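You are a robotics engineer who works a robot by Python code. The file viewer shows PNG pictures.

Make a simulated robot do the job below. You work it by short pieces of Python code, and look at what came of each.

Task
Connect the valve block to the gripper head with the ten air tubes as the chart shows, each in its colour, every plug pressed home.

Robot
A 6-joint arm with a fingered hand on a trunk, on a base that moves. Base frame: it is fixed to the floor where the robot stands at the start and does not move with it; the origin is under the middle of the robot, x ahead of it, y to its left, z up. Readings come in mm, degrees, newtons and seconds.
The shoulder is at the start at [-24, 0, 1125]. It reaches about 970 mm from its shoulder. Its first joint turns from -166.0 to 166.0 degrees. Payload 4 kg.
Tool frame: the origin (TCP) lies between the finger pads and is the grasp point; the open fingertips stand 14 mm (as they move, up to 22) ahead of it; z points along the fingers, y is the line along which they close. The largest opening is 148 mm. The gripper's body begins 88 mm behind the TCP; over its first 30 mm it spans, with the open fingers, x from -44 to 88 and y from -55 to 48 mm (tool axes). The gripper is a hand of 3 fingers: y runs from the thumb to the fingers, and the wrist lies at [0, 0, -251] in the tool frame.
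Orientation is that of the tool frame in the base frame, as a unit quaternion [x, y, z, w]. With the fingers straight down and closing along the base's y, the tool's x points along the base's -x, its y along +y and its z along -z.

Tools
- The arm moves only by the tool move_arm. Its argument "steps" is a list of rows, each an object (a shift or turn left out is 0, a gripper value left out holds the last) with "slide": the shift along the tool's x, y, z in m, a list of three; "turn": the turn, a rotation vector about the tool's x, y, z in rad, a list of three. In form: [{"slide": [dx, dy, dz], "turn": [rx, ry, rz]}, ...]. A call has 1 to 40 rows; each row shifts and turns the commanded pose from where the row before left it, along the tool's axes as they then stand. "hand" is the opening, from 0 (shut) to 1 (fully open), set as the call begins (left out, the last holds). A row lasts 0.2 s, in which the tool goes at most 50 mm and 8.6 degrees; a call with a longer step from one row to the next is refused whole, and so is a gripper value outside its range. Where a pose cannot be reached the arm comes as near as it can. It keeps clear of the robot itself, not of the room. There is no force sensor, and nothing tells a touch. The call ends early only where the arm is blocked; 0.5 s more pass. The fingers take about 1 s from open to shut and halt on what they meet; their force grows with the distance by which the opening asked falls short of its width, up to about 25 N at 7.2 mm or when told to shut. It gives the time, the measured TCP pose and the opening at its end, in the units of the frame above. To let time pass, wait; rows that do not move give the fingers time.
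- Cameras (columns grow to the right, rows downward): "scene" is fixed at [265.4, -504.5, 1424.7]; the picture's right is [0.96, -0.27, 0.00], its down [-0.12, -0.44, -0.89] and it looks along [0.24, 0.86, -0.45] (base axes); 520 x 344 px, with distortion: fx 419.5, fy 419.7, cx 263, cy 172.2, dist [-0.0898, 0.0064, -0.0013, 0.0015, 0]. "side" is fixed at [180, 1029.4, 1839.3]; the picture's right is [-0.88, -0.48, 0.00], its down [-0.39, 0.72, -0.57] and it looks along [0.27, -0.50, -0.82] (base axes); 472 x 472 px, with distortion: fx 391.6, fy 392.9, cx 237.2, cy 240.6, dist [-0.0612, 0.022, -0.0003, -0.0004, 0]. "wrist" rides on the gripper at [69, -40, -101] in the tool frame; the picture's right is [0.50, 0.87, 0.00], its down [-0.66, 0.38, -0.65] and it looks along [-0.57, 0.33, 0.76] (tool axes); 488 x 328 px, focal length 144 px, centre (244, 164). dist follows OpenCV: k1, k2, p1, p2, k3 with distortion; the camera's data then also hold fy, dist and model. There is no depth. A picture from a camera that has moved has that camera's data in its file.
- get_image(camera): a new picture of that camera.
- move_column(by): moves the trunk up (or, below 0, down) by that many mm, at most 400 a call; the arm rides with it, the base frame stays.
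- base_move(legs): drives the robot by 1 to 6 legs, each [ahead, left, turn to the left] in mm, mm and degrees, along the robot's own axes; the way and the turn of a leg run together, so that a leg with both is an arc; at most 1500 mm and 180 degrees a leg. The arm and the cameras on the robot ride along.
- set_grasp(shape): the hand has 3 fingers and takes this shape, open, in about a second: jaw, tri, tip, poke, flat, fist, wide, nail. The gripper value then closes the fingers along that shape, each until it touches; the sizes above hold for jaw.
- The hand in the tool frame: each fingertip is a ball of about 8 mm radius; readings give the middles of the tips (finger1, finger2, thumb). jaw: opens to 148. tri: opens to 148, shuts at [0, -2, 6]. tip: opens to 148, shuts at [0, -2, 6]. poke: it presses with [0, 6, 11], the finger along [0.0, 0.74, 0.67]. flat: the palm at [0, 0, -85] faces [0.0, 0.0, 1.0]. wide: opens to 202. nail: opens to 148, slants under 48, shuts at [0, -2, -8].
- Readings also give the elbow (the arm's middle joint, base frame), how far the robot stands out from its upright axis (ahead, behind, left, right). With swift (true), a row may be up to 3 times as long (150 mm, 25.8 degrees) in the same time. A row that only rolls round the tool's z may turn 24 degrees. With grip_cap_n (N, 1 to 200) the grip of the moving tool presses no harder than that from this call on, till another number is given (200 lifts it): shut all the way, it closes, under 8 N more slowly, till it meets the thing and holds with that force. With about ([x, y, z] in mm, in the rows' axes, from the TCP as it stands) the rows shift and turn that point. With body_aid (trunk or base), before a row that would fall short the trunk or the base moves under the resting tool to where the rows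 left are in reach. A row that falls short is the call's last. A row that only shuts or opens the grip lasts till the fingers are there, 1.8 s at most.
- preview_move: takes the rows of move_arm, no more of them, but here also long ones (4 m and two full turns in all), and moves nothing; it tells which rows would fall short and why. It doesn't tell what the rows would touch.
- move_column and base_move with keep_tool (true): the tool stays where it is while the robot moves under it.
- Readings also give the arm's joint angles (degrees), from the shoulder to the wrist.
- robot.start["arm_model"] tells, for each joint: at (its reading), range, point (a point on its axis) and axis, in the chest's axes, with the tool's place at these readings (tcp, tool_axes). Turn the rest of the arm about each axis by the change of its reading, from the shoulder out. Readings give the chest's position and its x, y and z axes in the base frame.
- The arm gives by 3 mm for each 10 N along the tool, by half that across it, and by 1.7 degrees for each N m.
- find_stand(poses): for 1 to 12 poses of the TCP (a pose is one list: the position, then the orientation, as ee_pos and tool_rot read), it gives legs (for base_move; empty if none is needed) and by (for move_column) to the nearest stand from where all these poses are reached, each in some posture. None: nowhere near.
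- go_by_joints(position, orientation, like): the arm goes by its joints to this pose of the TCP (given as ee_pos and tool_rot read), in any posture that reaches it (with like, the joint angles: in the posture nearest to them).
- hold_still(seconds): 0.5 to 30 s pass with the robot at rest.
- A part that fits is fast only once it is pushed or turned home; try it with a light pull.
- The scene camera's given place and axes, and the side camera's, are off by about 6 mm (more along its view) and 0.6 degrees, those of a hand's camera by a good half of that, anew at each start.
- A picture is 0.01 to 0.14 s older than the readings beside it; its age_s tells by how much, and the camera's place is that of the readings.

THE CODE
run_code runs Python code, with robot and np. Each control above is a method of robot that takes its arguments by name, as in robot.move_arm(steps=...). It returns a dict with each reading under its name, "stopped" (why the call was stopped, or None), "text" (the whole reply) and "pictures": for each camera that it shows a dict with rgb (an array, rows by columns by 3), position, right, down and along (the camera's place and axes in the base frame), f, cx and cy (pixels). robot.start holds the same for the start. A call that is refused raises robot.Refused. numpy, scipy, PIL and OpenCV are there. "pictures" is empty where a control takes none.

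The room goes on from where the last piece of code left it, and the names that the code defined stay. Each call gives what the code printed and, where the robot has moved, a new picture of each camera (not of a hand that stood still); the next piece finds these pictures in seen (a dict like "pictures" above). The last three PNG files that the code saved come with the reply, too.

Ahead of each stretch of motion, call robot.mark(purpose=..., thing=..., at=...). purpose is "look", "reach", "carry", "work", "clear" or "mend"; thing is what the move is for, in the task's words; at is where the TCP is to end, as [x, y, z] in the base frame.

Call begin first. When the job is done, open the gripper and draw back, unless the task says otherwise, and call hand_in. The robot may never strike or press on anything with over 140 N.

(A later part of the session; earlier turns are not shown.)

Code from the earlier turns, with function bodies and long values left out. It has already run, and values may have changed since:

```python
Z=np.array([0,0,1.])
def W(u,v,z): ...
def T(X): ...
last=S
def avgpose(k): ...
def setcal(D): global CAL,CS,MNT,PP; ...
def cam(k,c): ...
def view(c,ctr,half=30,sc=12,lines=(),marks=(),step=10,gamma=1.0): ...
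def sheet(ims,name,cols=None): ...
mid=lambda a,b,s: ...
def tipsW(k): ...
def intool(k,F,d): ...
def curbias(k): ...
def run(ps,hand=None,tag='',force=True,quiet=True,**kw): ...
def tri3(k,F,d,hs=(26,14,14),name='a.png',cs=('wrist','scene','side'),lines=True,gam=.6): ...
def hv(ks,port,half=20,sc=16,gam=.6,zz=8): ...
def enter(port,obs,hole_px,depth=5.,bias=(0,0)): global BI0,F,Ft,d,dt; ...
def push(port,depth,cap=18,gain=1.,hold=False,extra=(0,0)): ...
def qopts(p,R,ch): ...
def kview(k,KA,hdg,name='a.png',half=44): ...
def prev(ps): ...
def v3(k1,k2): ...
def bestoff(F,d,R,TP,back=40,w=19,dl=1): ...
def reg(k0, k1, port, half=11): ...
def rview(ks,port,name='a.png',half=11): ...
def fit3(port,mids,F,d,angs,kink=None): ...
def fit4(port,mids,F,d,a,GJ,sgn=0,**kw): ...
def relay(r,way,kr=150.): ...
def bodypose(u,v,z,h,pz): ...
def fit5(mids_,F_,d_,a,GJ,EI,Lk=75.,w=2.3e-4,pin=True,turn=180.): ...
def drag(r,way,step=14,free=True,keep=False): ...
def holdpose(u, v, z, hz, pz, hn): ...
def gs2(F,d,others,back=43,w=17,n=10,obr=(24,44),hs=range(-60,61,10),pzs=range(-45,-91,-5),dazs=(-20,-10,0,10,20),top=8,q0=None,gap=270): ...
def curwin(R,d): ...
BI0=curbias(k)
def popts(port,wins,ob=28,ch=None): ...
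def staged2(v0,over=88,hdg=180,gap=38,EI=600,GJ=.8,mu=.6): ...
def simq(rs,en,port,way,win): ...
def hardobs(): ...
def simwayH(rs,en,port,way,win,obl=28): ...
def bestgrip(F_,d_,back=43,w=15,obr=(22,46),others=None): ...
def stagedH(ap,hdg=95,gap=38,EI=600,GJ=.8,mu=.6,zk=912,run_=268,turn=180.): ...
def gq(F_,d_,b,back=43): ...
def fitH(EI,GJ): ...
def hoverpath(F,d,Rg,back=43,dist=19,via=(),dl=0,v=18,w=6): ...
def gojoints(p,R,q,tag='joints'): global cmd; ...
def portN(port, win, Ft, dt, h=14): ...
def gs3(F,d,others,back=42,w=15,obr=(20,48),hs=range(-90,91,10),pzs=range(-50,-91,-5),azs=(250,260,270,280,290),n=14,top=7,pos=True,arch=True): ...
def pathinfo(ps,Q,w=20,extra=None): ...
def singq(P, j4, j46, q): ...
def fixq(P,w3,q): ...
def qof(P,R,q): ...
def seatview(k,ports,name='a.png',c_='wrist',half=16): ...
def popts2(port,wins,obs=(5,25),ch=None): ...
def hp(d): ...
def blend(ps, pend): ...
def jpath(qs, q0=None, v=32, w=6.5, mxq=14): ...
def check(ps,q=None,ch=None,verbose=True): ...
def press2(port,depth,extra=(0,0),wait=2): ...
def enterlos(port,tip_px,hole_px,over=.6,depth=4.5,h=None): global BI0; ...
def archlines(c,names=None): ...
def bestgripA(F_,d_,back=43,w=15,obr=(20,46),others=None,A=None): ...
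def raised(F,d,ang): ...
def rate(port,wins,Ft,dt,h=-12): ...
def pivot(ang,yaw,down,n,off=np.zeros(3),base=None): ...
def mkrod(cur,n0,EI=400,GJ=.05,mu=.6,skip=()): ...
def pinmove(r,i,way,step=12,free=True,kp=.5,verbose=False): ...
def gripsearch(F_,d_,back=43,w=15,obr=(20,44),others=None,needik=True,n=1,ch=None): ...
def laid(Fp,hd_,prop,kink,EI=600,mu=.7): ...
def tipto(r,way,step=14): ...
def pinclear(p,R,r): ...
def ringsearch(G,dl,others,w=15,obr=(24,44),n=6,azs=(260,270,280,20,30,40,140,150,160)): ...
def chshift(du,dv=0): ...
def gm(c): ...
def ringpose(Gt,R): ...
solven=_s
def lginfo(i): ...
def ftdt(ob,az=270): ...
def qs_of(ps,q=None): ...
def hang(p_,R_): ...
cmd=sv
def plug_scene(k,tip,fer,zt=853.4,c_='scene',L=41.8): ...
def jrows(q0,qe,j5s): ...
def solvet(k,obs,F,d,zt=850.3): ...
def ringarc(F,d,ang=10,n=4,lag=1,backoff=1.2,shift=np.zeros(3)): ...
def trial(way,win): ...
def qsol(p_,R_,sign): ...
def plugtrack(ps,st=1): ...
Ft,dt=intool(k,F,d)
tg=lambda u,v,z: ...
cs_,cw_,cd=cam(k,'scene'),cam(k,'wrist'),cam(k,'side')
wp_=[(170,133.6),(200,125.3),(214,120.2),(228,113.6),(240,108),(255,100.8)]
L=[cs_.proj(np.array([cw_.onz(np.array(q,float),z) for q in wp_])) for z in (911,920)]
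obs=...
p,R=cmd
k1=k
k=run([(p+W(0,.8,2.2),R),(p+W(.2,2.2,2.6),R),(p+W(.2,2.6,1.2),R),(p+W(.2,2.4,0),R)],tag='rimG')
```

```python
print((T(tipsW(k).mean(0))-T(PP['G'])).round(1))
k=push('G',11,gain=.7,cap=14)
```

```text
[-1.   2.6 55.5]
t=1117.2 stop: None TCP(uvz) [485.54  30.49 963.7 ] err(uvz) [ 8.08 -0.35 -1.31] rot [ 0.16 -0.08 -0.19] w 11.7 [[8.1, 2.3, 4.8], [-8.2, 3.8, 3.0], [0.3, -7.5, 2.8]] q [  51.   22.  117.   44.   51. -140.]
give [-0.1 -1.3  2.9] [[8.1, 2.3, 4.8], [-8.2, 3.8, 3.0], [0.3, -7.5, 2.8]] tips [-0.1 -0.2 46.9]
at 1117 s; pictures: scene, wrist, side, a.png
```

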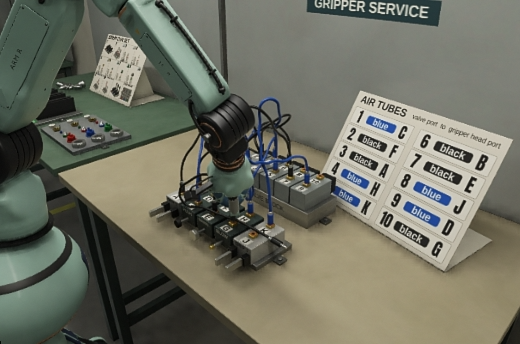

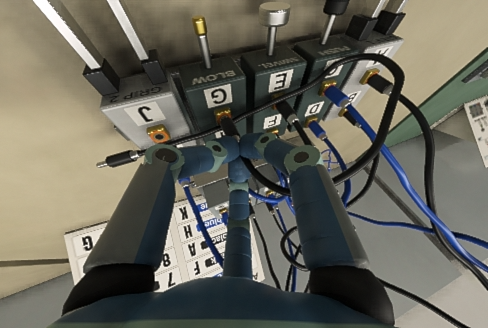

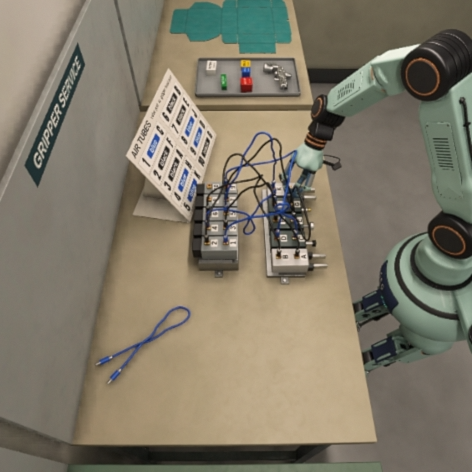

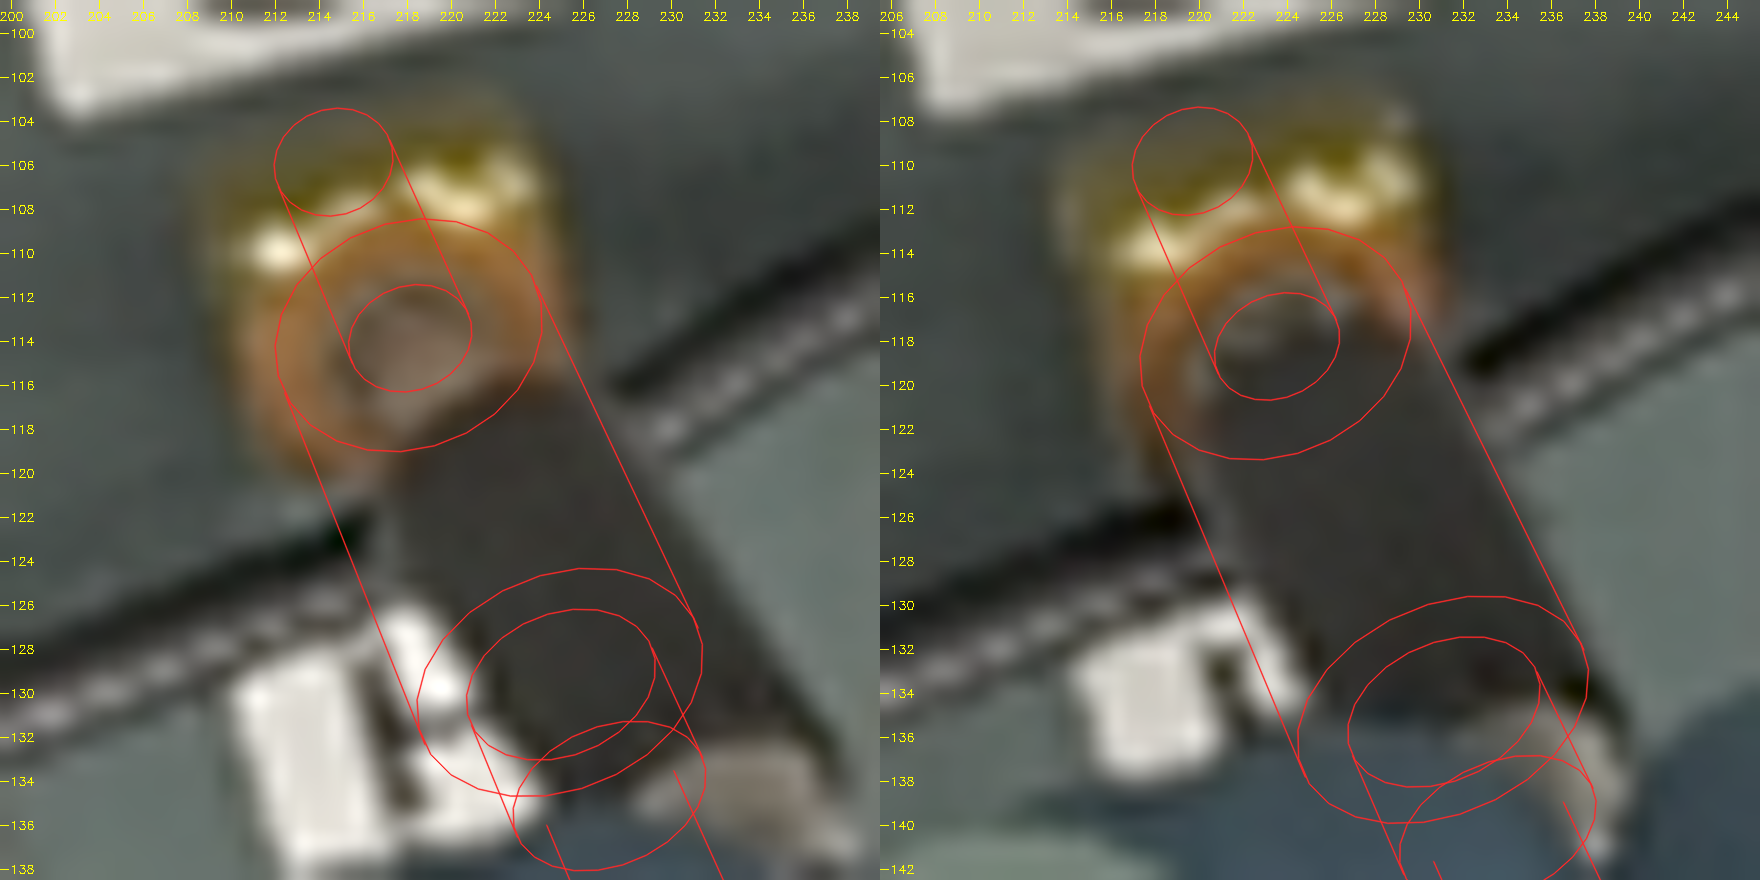

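```python
ps=pivot(7,0,8,4,off=W(0,.3,0))
k1=k; k=run(ps,hand=0,tag='pivG',grip_cap_n=16)
print('give',T(curbias(k)-BI0).round(1),last['fingertips'],'tips',(T(tipsW(k).mean(0))-T(PP['G'])).round(1)); hv([k1,k],'G',sc=22)
```

```text
t=1118.6 stop: None TCP(uvz) [485.91  31.77 960.8 ] err(uvz) [8.05 0.17 3.52] rot [ 0.12 -0.14 -0.14] w 11.6 [[7.7, 2.6, 3.0], [-6.7, 5.5, 2.9], [-0.8, -7.1, 1.6]] q [  47.   20.  117.   37.   46. -131.]
give [ 0.4 -1.8  7.6] [[7.7, 2.6, 3.0], [-6.7, 5.5, 2.9], [-0.8, -7.1, 1.6]] tips [ 0.7  0.1 45. ]
at 1119 s; pictures: scene, wrist, side, a.png
```

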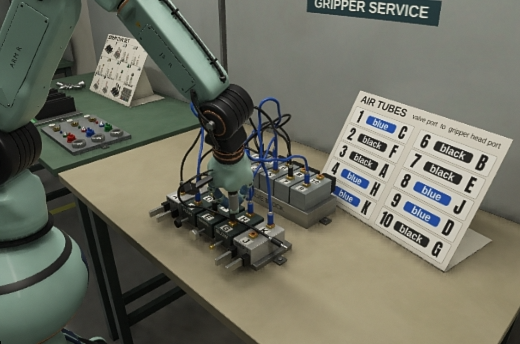

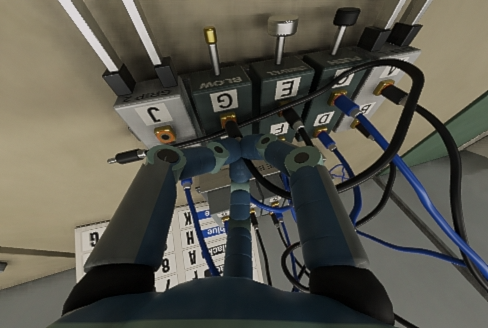

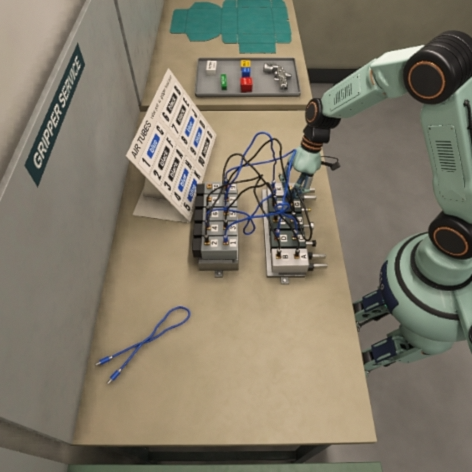

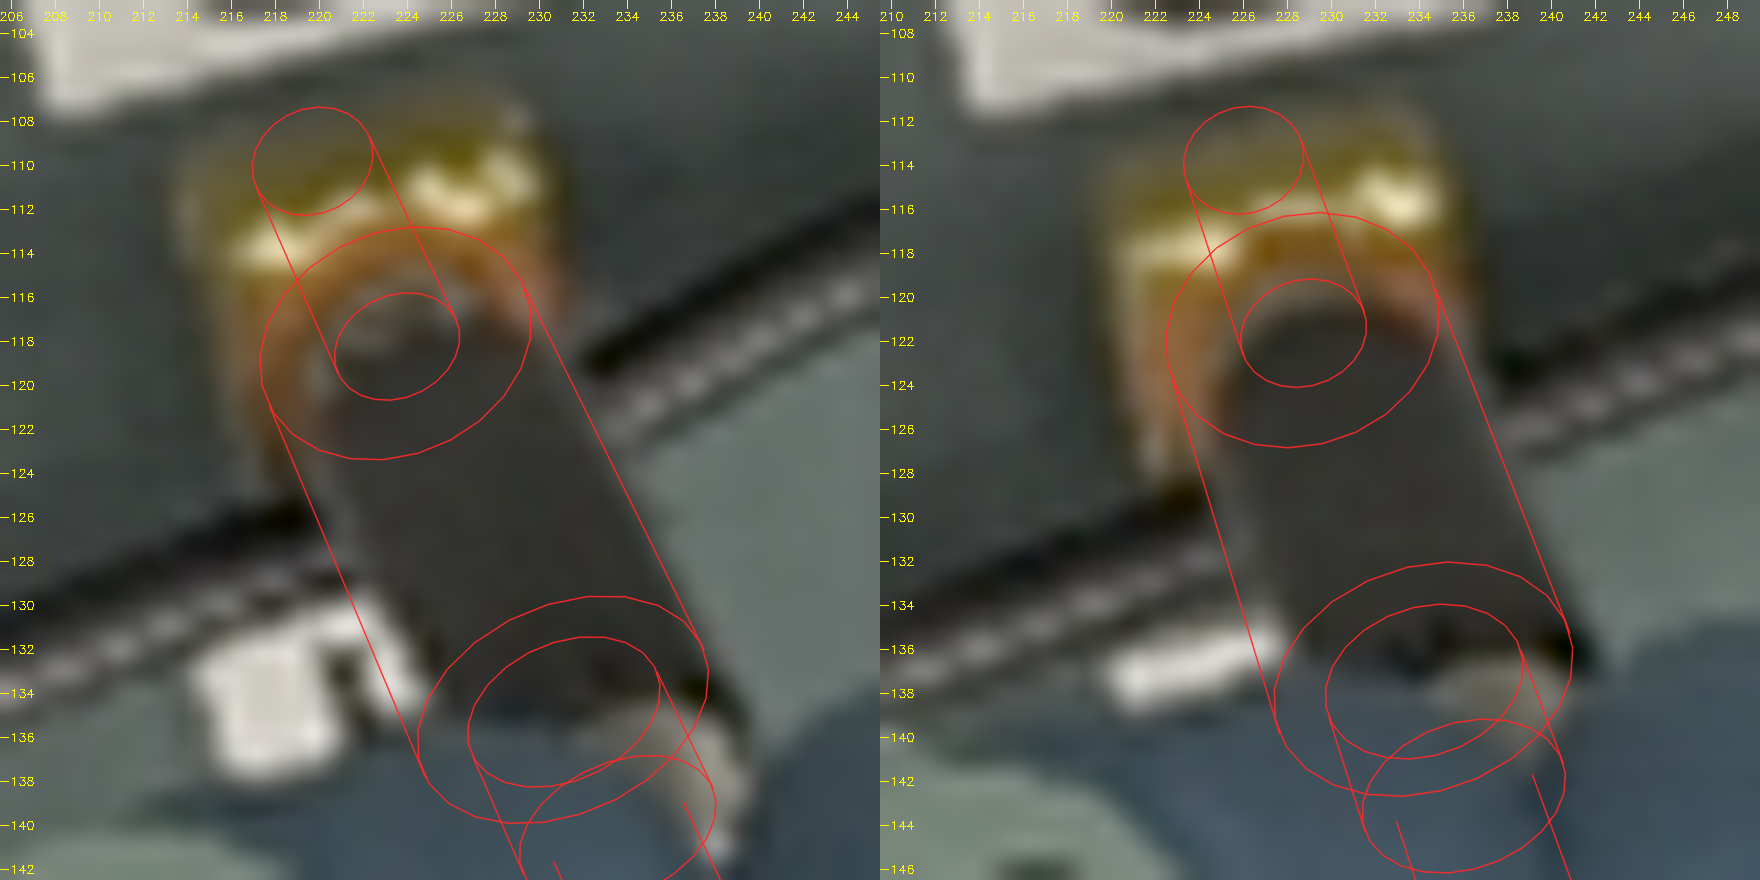

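```python
ims=[]
for i in (k-2,k-1,k):
    cc=cam(i,'scene'); ims.append(view(cc,(234,217),14,22,gamma=.5,step=5))
for i in (k-2,k-1,k):
    cc=cam(i,'wrist'); ims.append(view(cc,cc.proj(PP['G']+Z*4),22,14,gamma=.5,step=5))
sheet(ims,'a.png',3)
```

```text
at 1119 s; pictures: a.png
```

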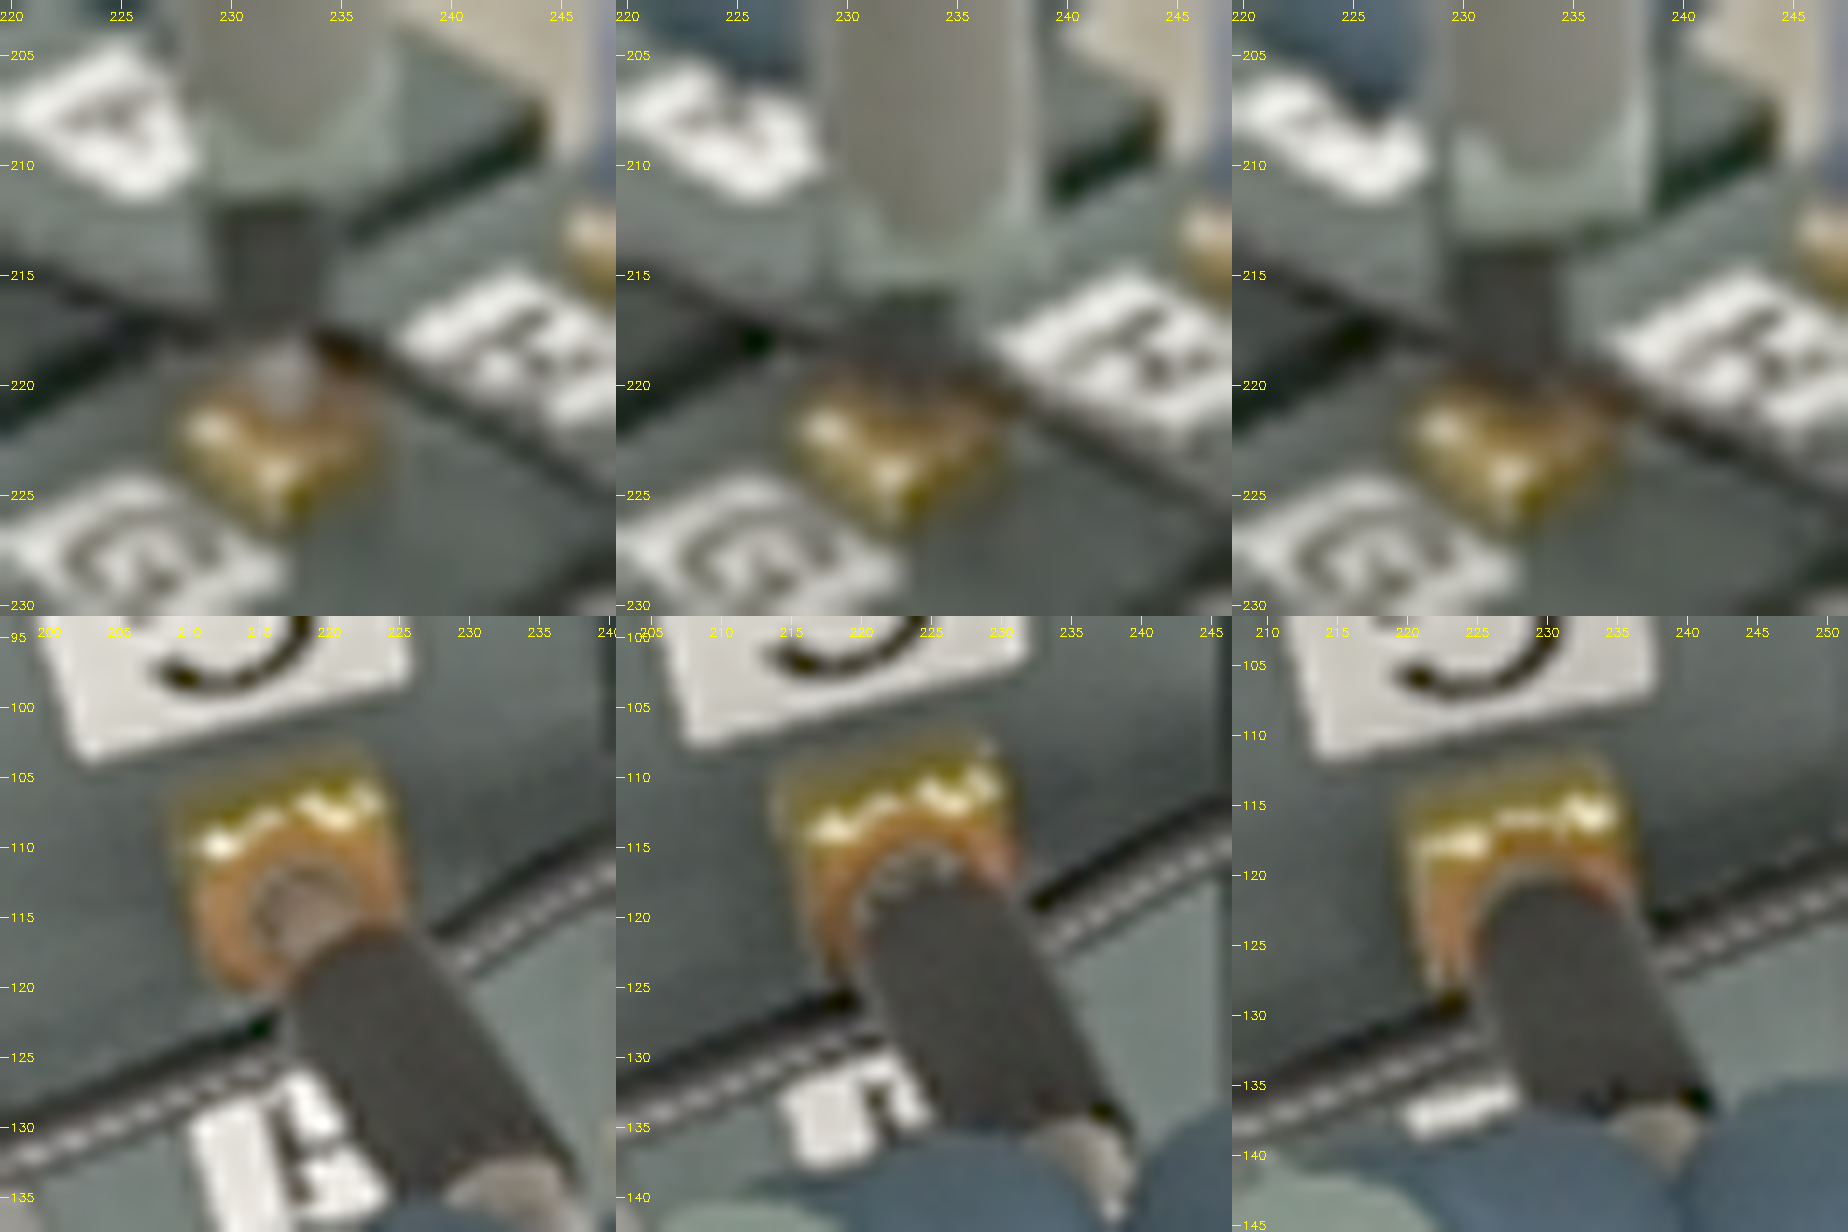

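```python
p,R=cmd
robot.mark(purpose='mend',thing='free the leg caught under plug G',at=[float(x) for x in p+BI0+Z*22])
k=run([(p+Z*t,R) for t in (4,8,12,16,19.5,22)],tag='outG'); print('give',T(curbias(k)-BI0).round(1))
p,R=avgpose(k); F,d=p+R@Ft,R@dt; tri3(k,F,d,hs=(30,18,14),cs=('wrist','scene'))
```

```text
t=1120.3 stop: None TCP(uvz) [486.61  32.41 975.8 ] err(uvz) [ 8.75  0.81 -3.48] rot [ 0.13  0.13 -0.1 ] w 6.6 [[9.2, 2.2, 5.3], [-6.6, 4.3, 5.1], [-0.6, -8.0, 4.3]] q [  47.   18.  117.   36.   48. -129.]
give [ 0.6 -0.4  0.2]
wrist {'tip': (219.7, 111.5), 'front': (223.7, 119.3), 'rear': (231.7, 135.0), 'end': (234.3, 140.1)}
scene {'tip': (233.1, 223.0), 'front': (232.5, 217.3), 'rear': (231.6, 207.2), 'end': (231.3, 204.3)}
at 1120 s; pictures: scene, wrist, side, a.png
```

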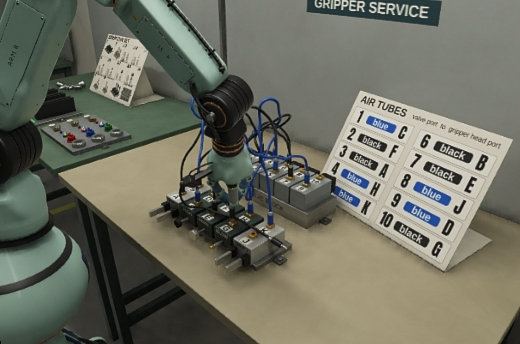

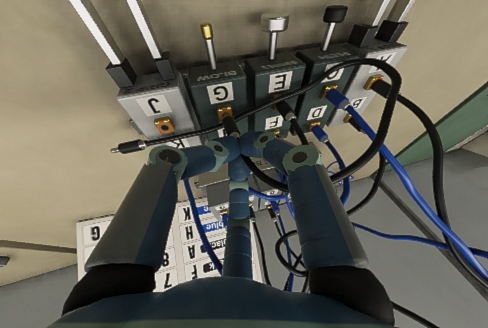

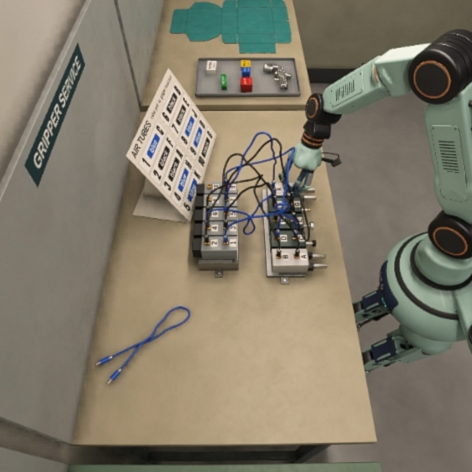

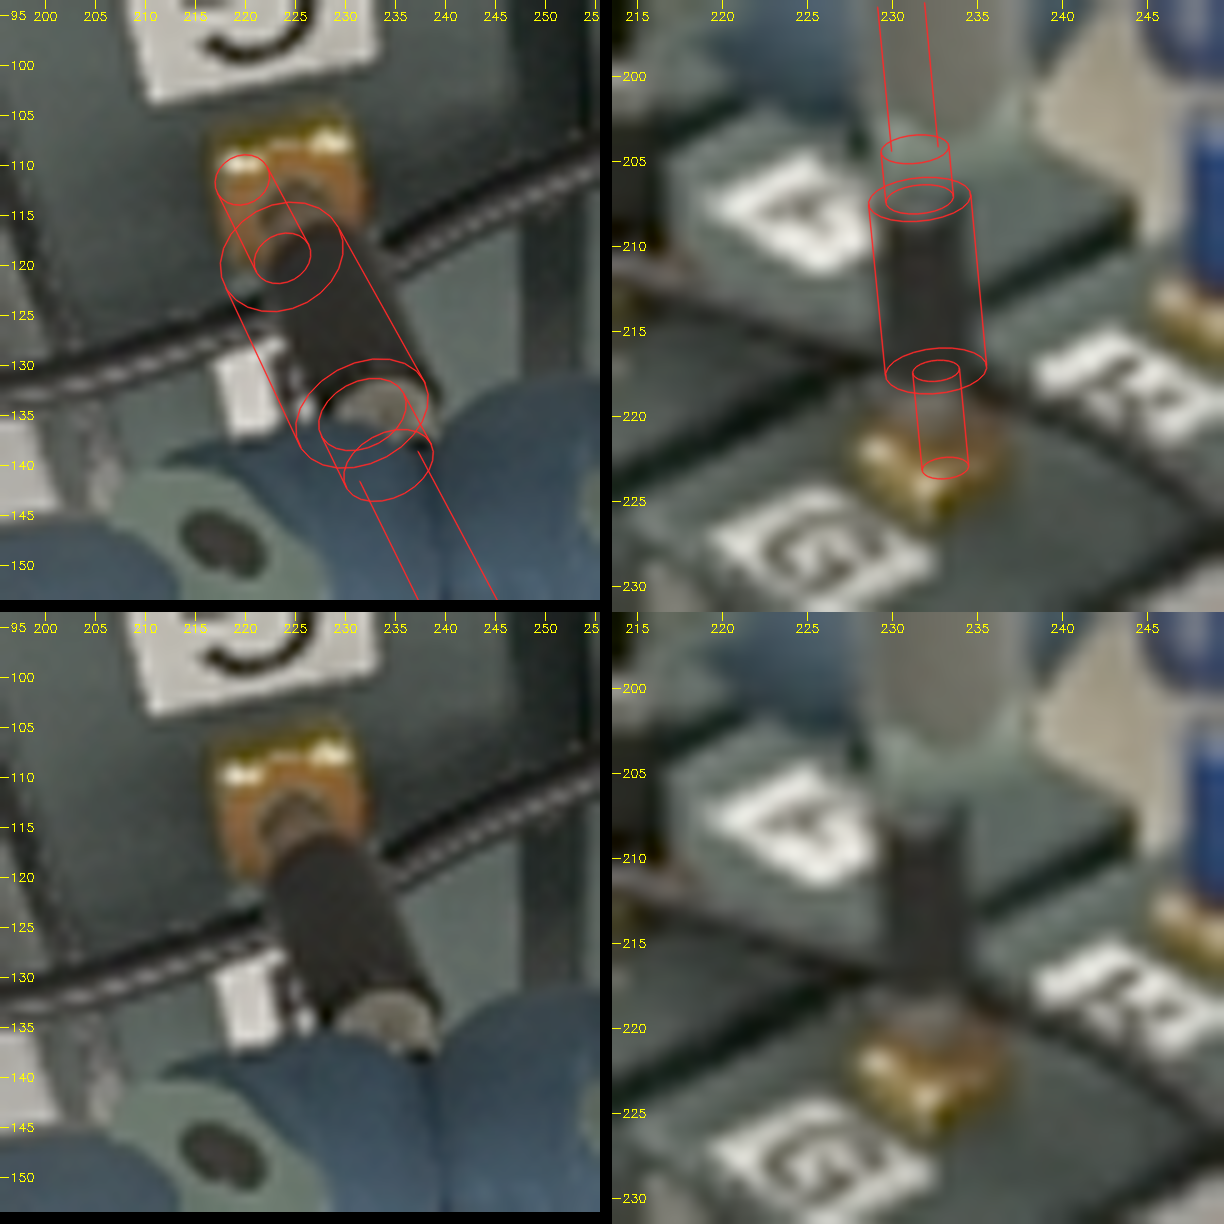

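```python
p,R=cmd
ps=[(p+Z*5,R),(p+Z*10,R),(p+W(-2,-8,12),R),(p+W(-4,-24,11),R),(p+W(-4,-38,9),R),(p+W(-4,-43,8),R)]
k=run(ps,tag='besideG'); p,R=avgpose(k); F,d=p+R@Ft,R@dt; tri3(k,F,d,hs=(36,20,14))
```

```text
t=1121.9 stop: None TCP(uvz) [482.97 -11.07 983.6 ] err(uvz) [ 9.1   0.33 -3.68] rot [ 0.13  0.13 -0.1 ] w 6.6 [[9.2, 2.2, 5.3], [-6.7, 3.1, 3.9], [-0.6, -8.0, 4.3]] q [  51.   21.  110.   33.   52. -130.]
wrist {'tip': (219.7, 111.5), 'front': (223.7, 119.3), 'rear': (231.7, 135.0), 'end': (234.3, 140.1)}
scene {'tip': (245.1, 228.6), 'front': (244.6, 222.7), 'rear': (243.7, 212.2), 'end': (243.5, 209.2)}
side {'tip': (291.5, 189.2), 'front': (291.9, 186.6), 'rear': (292.5, 181.9), 'end': (292.7, 180.5)}
at 1122 s; pictures: scene, wrist, side, a.png
```

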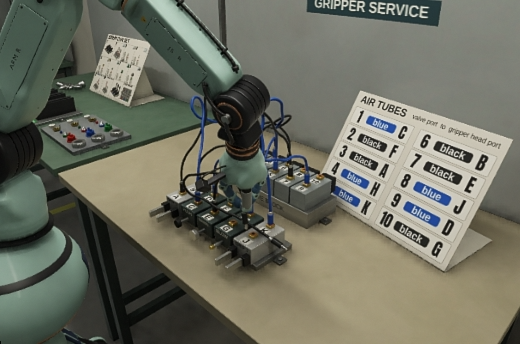

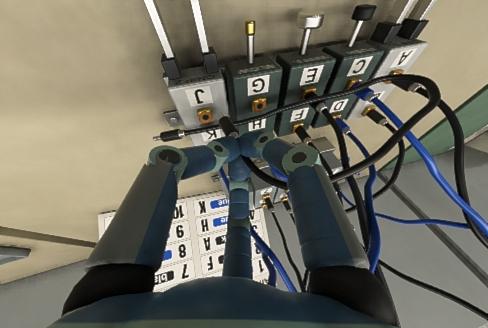

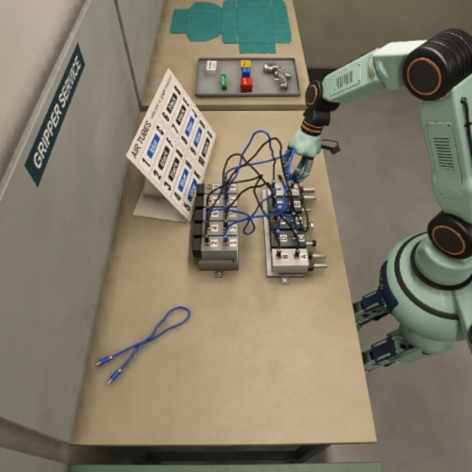

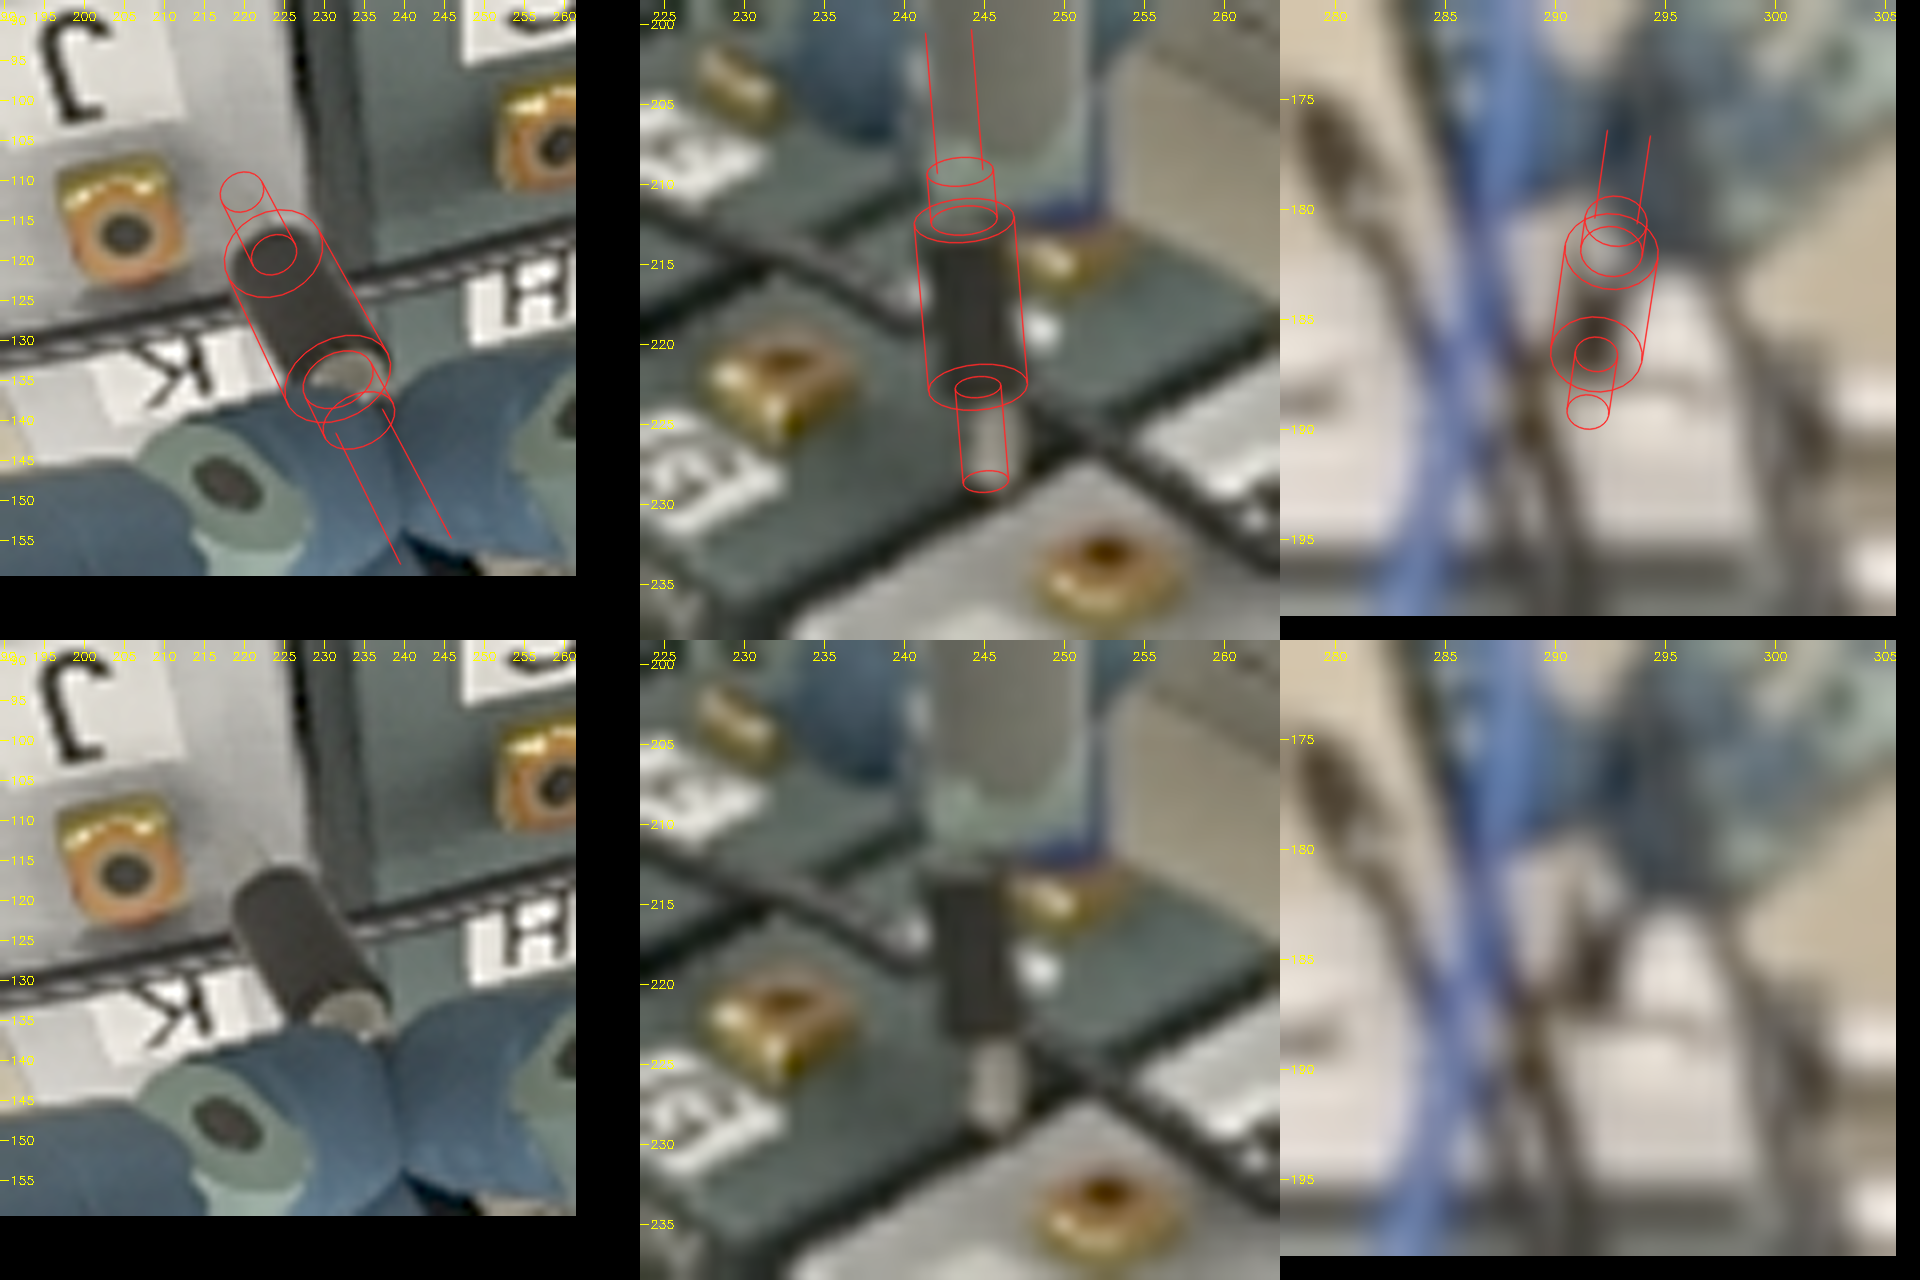

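```python
obs=[('wrist','front',(223.8,119.9)),('wrist','rear',(232.3,134.9)),('scene','tip',(245.9,228.5)),('scene','front',(245.2,222.6)),('scene','rear',(244,212.3))]
F,d=solven(k,obs,F,d); Ft,dt=intool(k,F,d); e=T(F+14*d); print(e.round(1),T(d).round(2))
BI=curbias(k); p,R=cmd; tg=lambda u,v,z:(p+W(u-e[0],v-e[1],z-e[2]),R)
pe,Re_=portN('G',48,Ft,dt,h=4.5); pe=pe-BI
ps=[tg(487,-14,913),tg(496,-13,912),tg(506,-13,912),tg(515,-13,912),tg(523,-13,912),tg(525,-13,912),tg(512,-11,914),tg(497,-4,917)]
a=ps[-1]; ps+=[(a[0]+(pe-a[0])*t+W(-2*np.sin(np.pi*t),0,0),mid(a[1],Re_,t)) for t in (.3,.6,.85,1)]
Ql=qs_of(ps); pathinfo(ps,Ql,w=4)
robot.mark(purpose='mend',thing='push the free leg away from port G',at=[float(x) for x in pe+BI])
k=run(ps,tag='sweepG2'); p,R=avgpose(k); F,d=p+R@Ft,R@dt; tri3(k,F,d,hs=(36,20,14))
```

```text
res [ 0.2  0.4 -0.3  0.3 -0.2  0.2 -0.2  0.3 -0.2  0.2  0.7 -0.5  0.1] back 45.7
in tool F [  1.02 -20.36  45.88] d [-0.02 -0.44  0.9 ] a' 64 az -93
[481.3 -16.1 919.5] [-0.01 -0.13 -0.99]
rows 12 hard [40, 34, 29, 25, 20, 19, 29, 39, 39, 39, 39, 40]
tubes [-21, -28, -31, -29, -25, -23, -32, -32, -29, -24, -20, -18]
tcp [[488, -9, 977], [507, -8, 976], [524, -8, 976], [513, -6, 978], [493, 10, 981], [487, 25, 982]]
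t=1124.7 stop: None TCP(uvz) [484.68  30.39 982.4 ] err(uvz) [ 7.39  2.27 -3.66] rot [-0.2   0.25  0.17] w 6.7 [[9.2, 2.2, 5.3], [-7.0, 3.7, 3.8], [-0.6, -8.0, 4.3]] q [  51.   20.  116.   42.   52. -126.]
wrist {'tip': (219.8, 112.7), 'front': (223.9, 120.1), 'rear': (232.1, 135.0), 'end': (234.8, 139.9)}
scene {'tip': (231.9, 219.4), 'front': (231.6, 214.0), 'rear': (231.2, 204.4), 'end': (231.1, 201.6)}
side {'tip': (291.1, 201.6), 'front': (291.6, 198.6), 'rear': (292.5, 193.3), 'end': (292.7, 191.8)}
at 1125 s; pictures: scene, wrist, side, a.png
```

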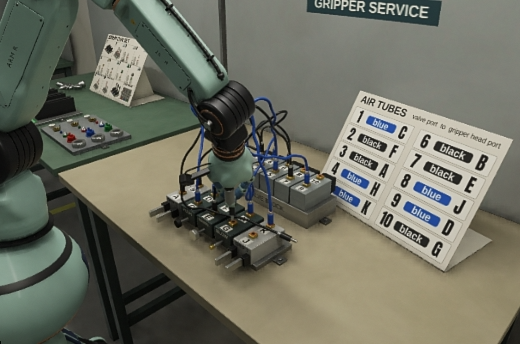

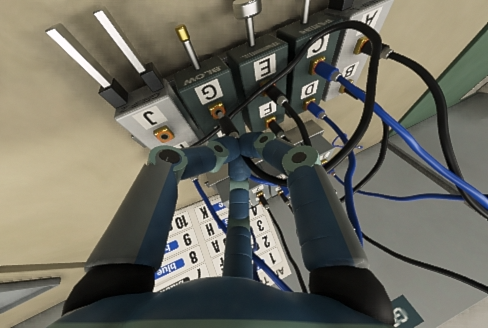

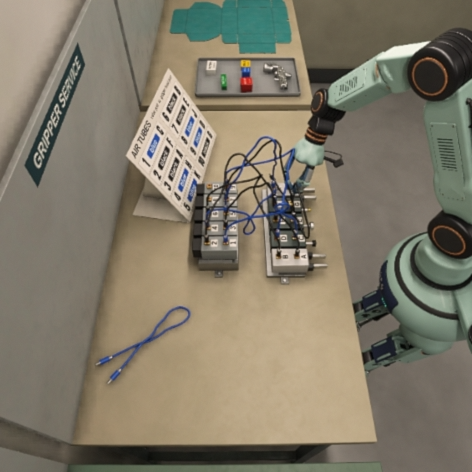

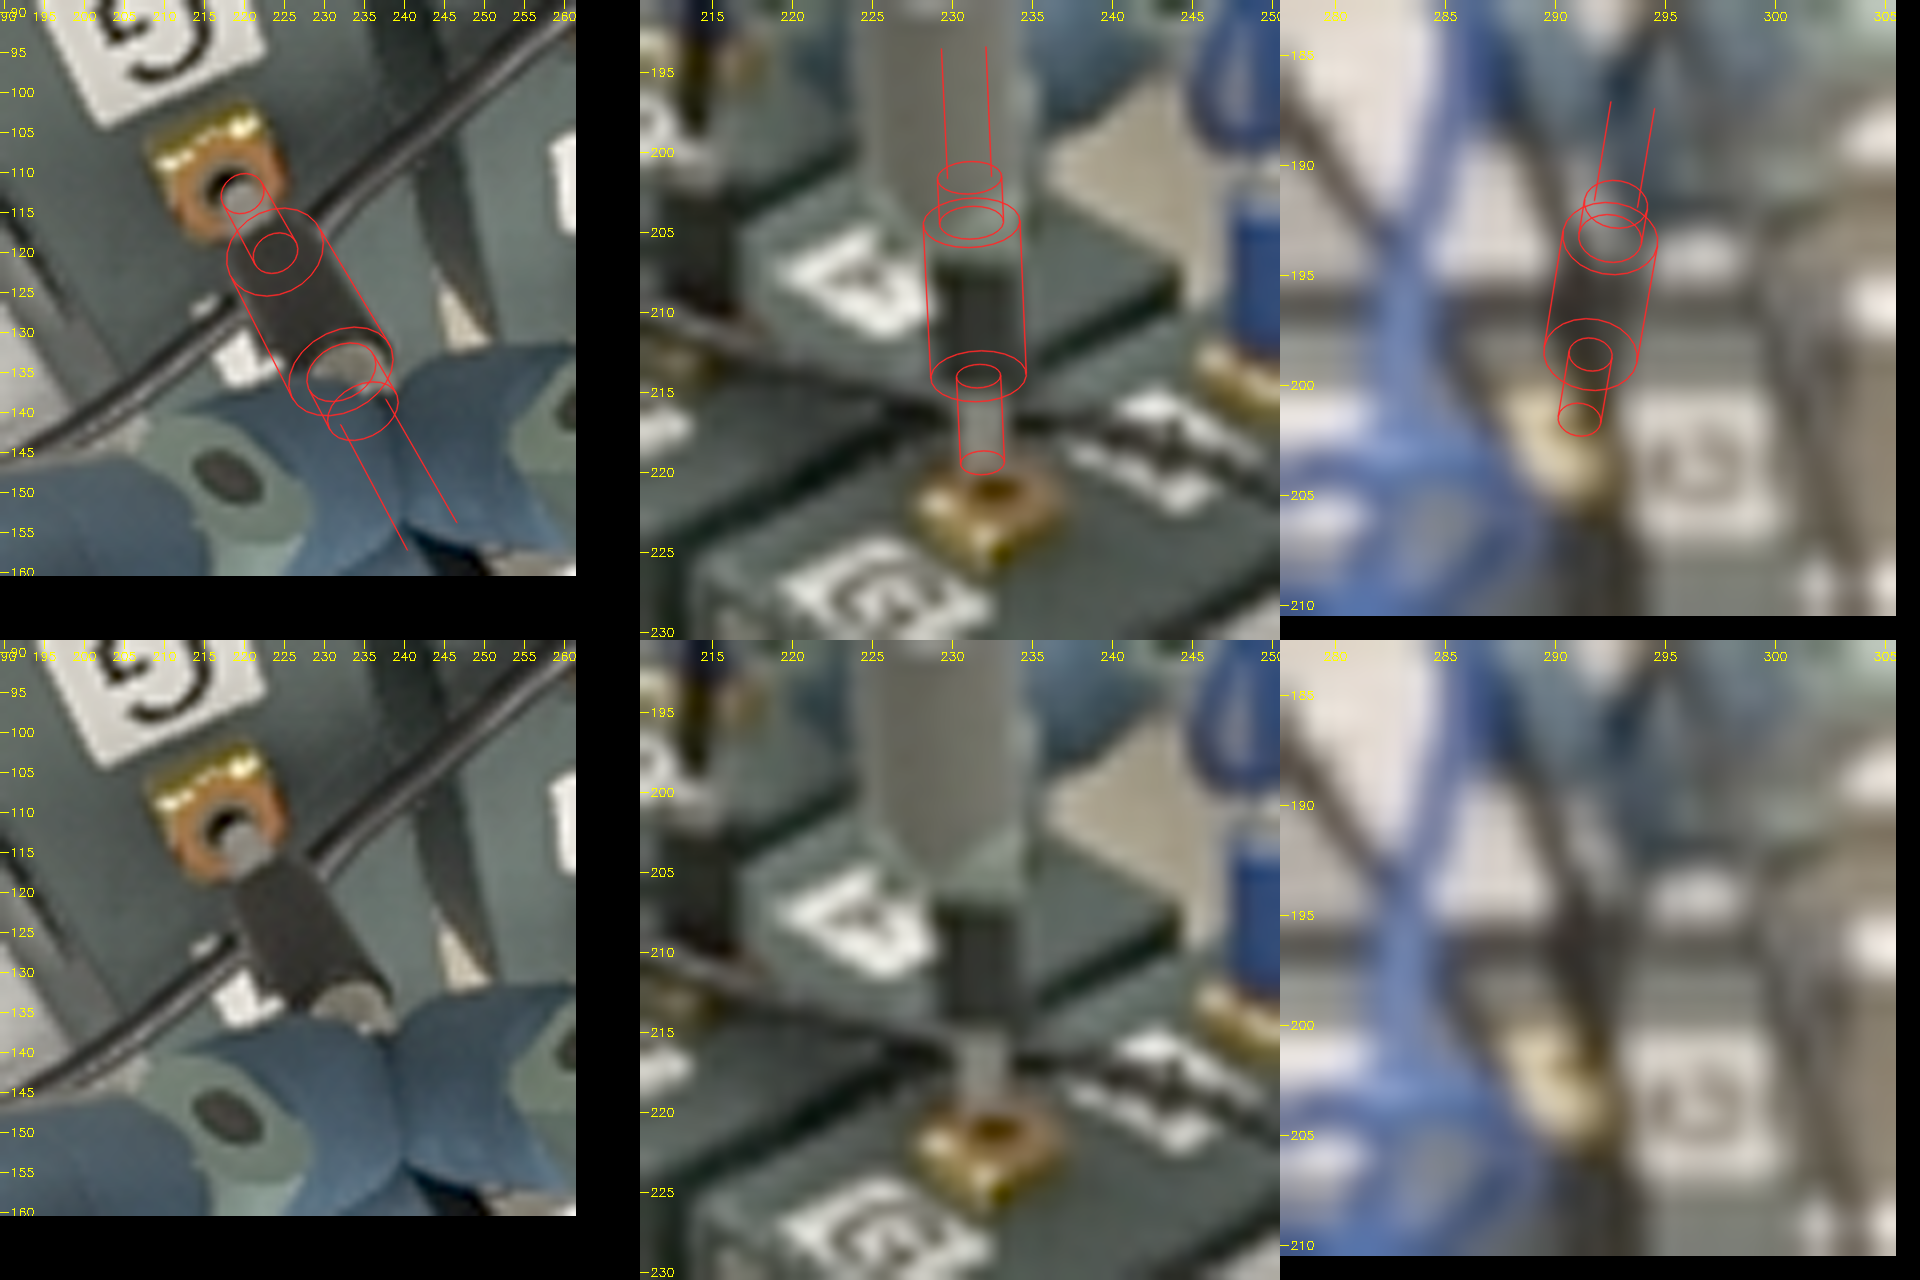

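```python
cw_=cam(k,'wrist')
for z in (914,918,922): print(z,[(T(cw_.onz(np.array(q,float),z))-[486,32,0]).round(1).tolist()[:2] for q in [(205,137.3),(217,128.2),(230,116.2),(240,107.3)]])
obs=[('wrist','tip',(220,113.3)),('wrist','front',(224,120.6)),('wrist','rear',(232.5,134.9)),('scene','tip',(231.8,219.2)),('scene','front',(231.5,213.8))]
robot.mark(purpose='work',thing='press the plug into port G',at=[float(x) for x in cmd[0]+BI-Z*18])
k=enter('G',obs,(217.8,111.3),depth=5.5,bias=(0,.6))
```

```text
914 [[25.0, -27.4], [19.9, -9.1], [11.8, 10.8], [6.3, 25.1]]
918 [[21.5, -26.9], [16.6, -9.1], [8.7, 10.2], [3.3, 24.2]]
922 [[18.0, -26.3], [13.2, -9.1], [5.5, 9.7], [0.3, 23.2]]
res [-0.1 -0.4  0.2 -0.4 -0.3  0.4  0.4 -0.2  0.3 -0.2  1.  -0.5  0. ] back 45.2
in tool F [  1.1  -20.11  45.34] d [-0.04 -0.44  0.9 ] a' 64 az -95
hole [-0.6 -0.1  0. ] shift [ 0.7 -0.5  0. ] h 5.3 [ 0.01 -0.01 -1.  ]
t=1126.1 stop: None TCP(uvz) [485.24  29.96 973.5 ] err(uvz) [ 7.25  2.34 -1.78] rot [-0.16  0.11  0.04] w 6.7 [[9.2, 2.2, 5.3], [-7.0, 3.7, 3.8], [-0.6, -8.0, 4.3]] q [  51.   21.  116.   42.   51. -127.]
give [-0.4 -0.8  1.4]
at 1126 s; pictures: scene, wrist, side, a.png
```

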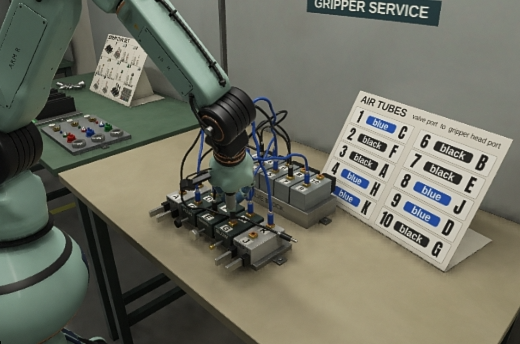

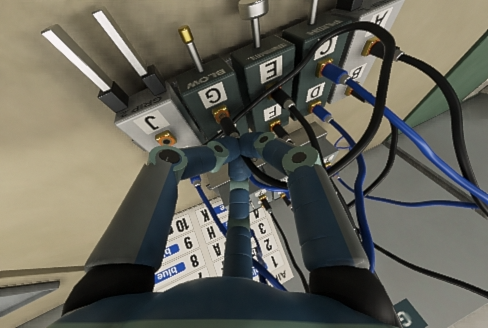

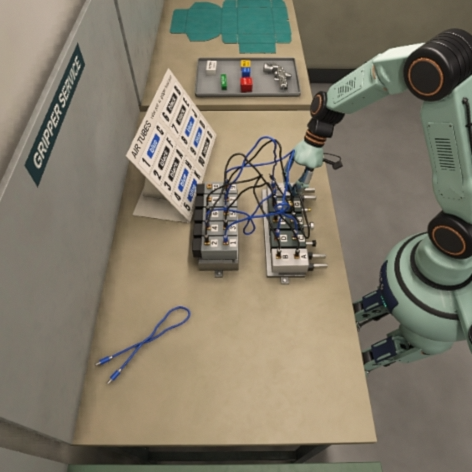

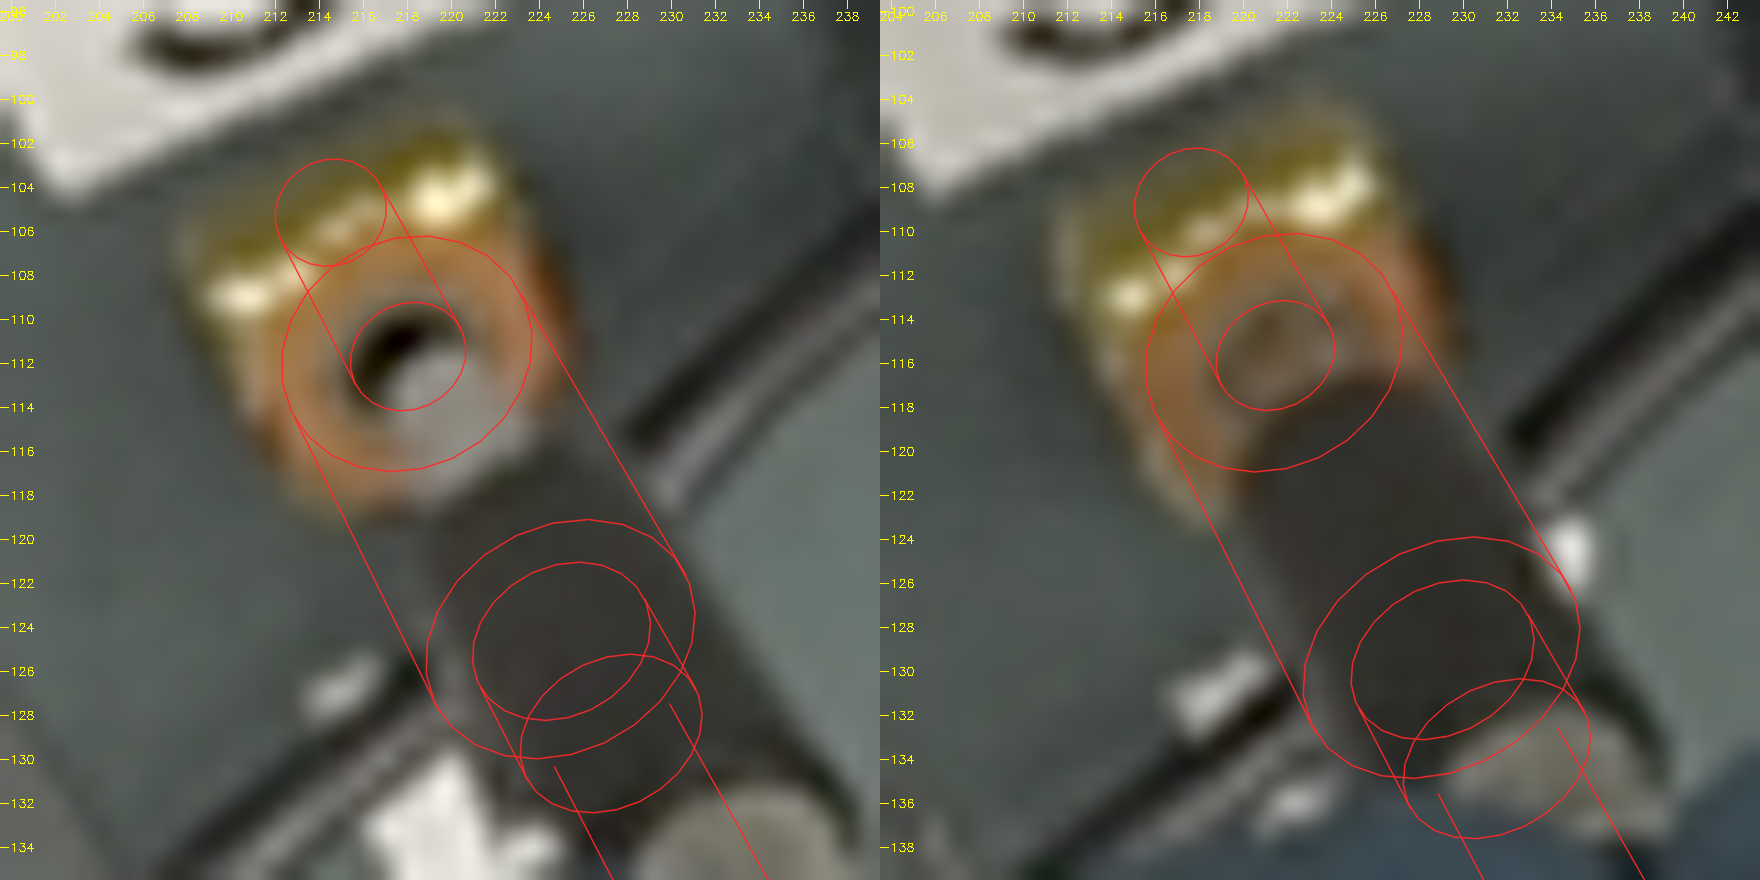

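```python
print((T(tipsW(k).mean(0))-T(PP['G'])).round(1))
k=push('G',13,gain=.6,cap=16)
```

```text
[-0.2 -1.7 55.2]
t=1127.5 stop: None TCP(uvz) [486.39  28.75 963.  ] err(uvz) [8.3  0.11 0.72] rot [-0.18  0.09  0.15] w 7.0 [[8.5, 2.8, 4.9], [-7.0, 3.7, 3.8], [0.8, -6.9, 3.5]] q [  50.   22.  116.   43.   50. -128.]
give [ 0.4 -1.9  3.9] [[8.5, 2.8, 4.9], [-7.0, 3.7, 3.8], [0.8, -6.9, 3.5]] tips [ 0.8 -1.4 45.2]
at 1128 s; pictures: scene, wrist, side, a.png
```

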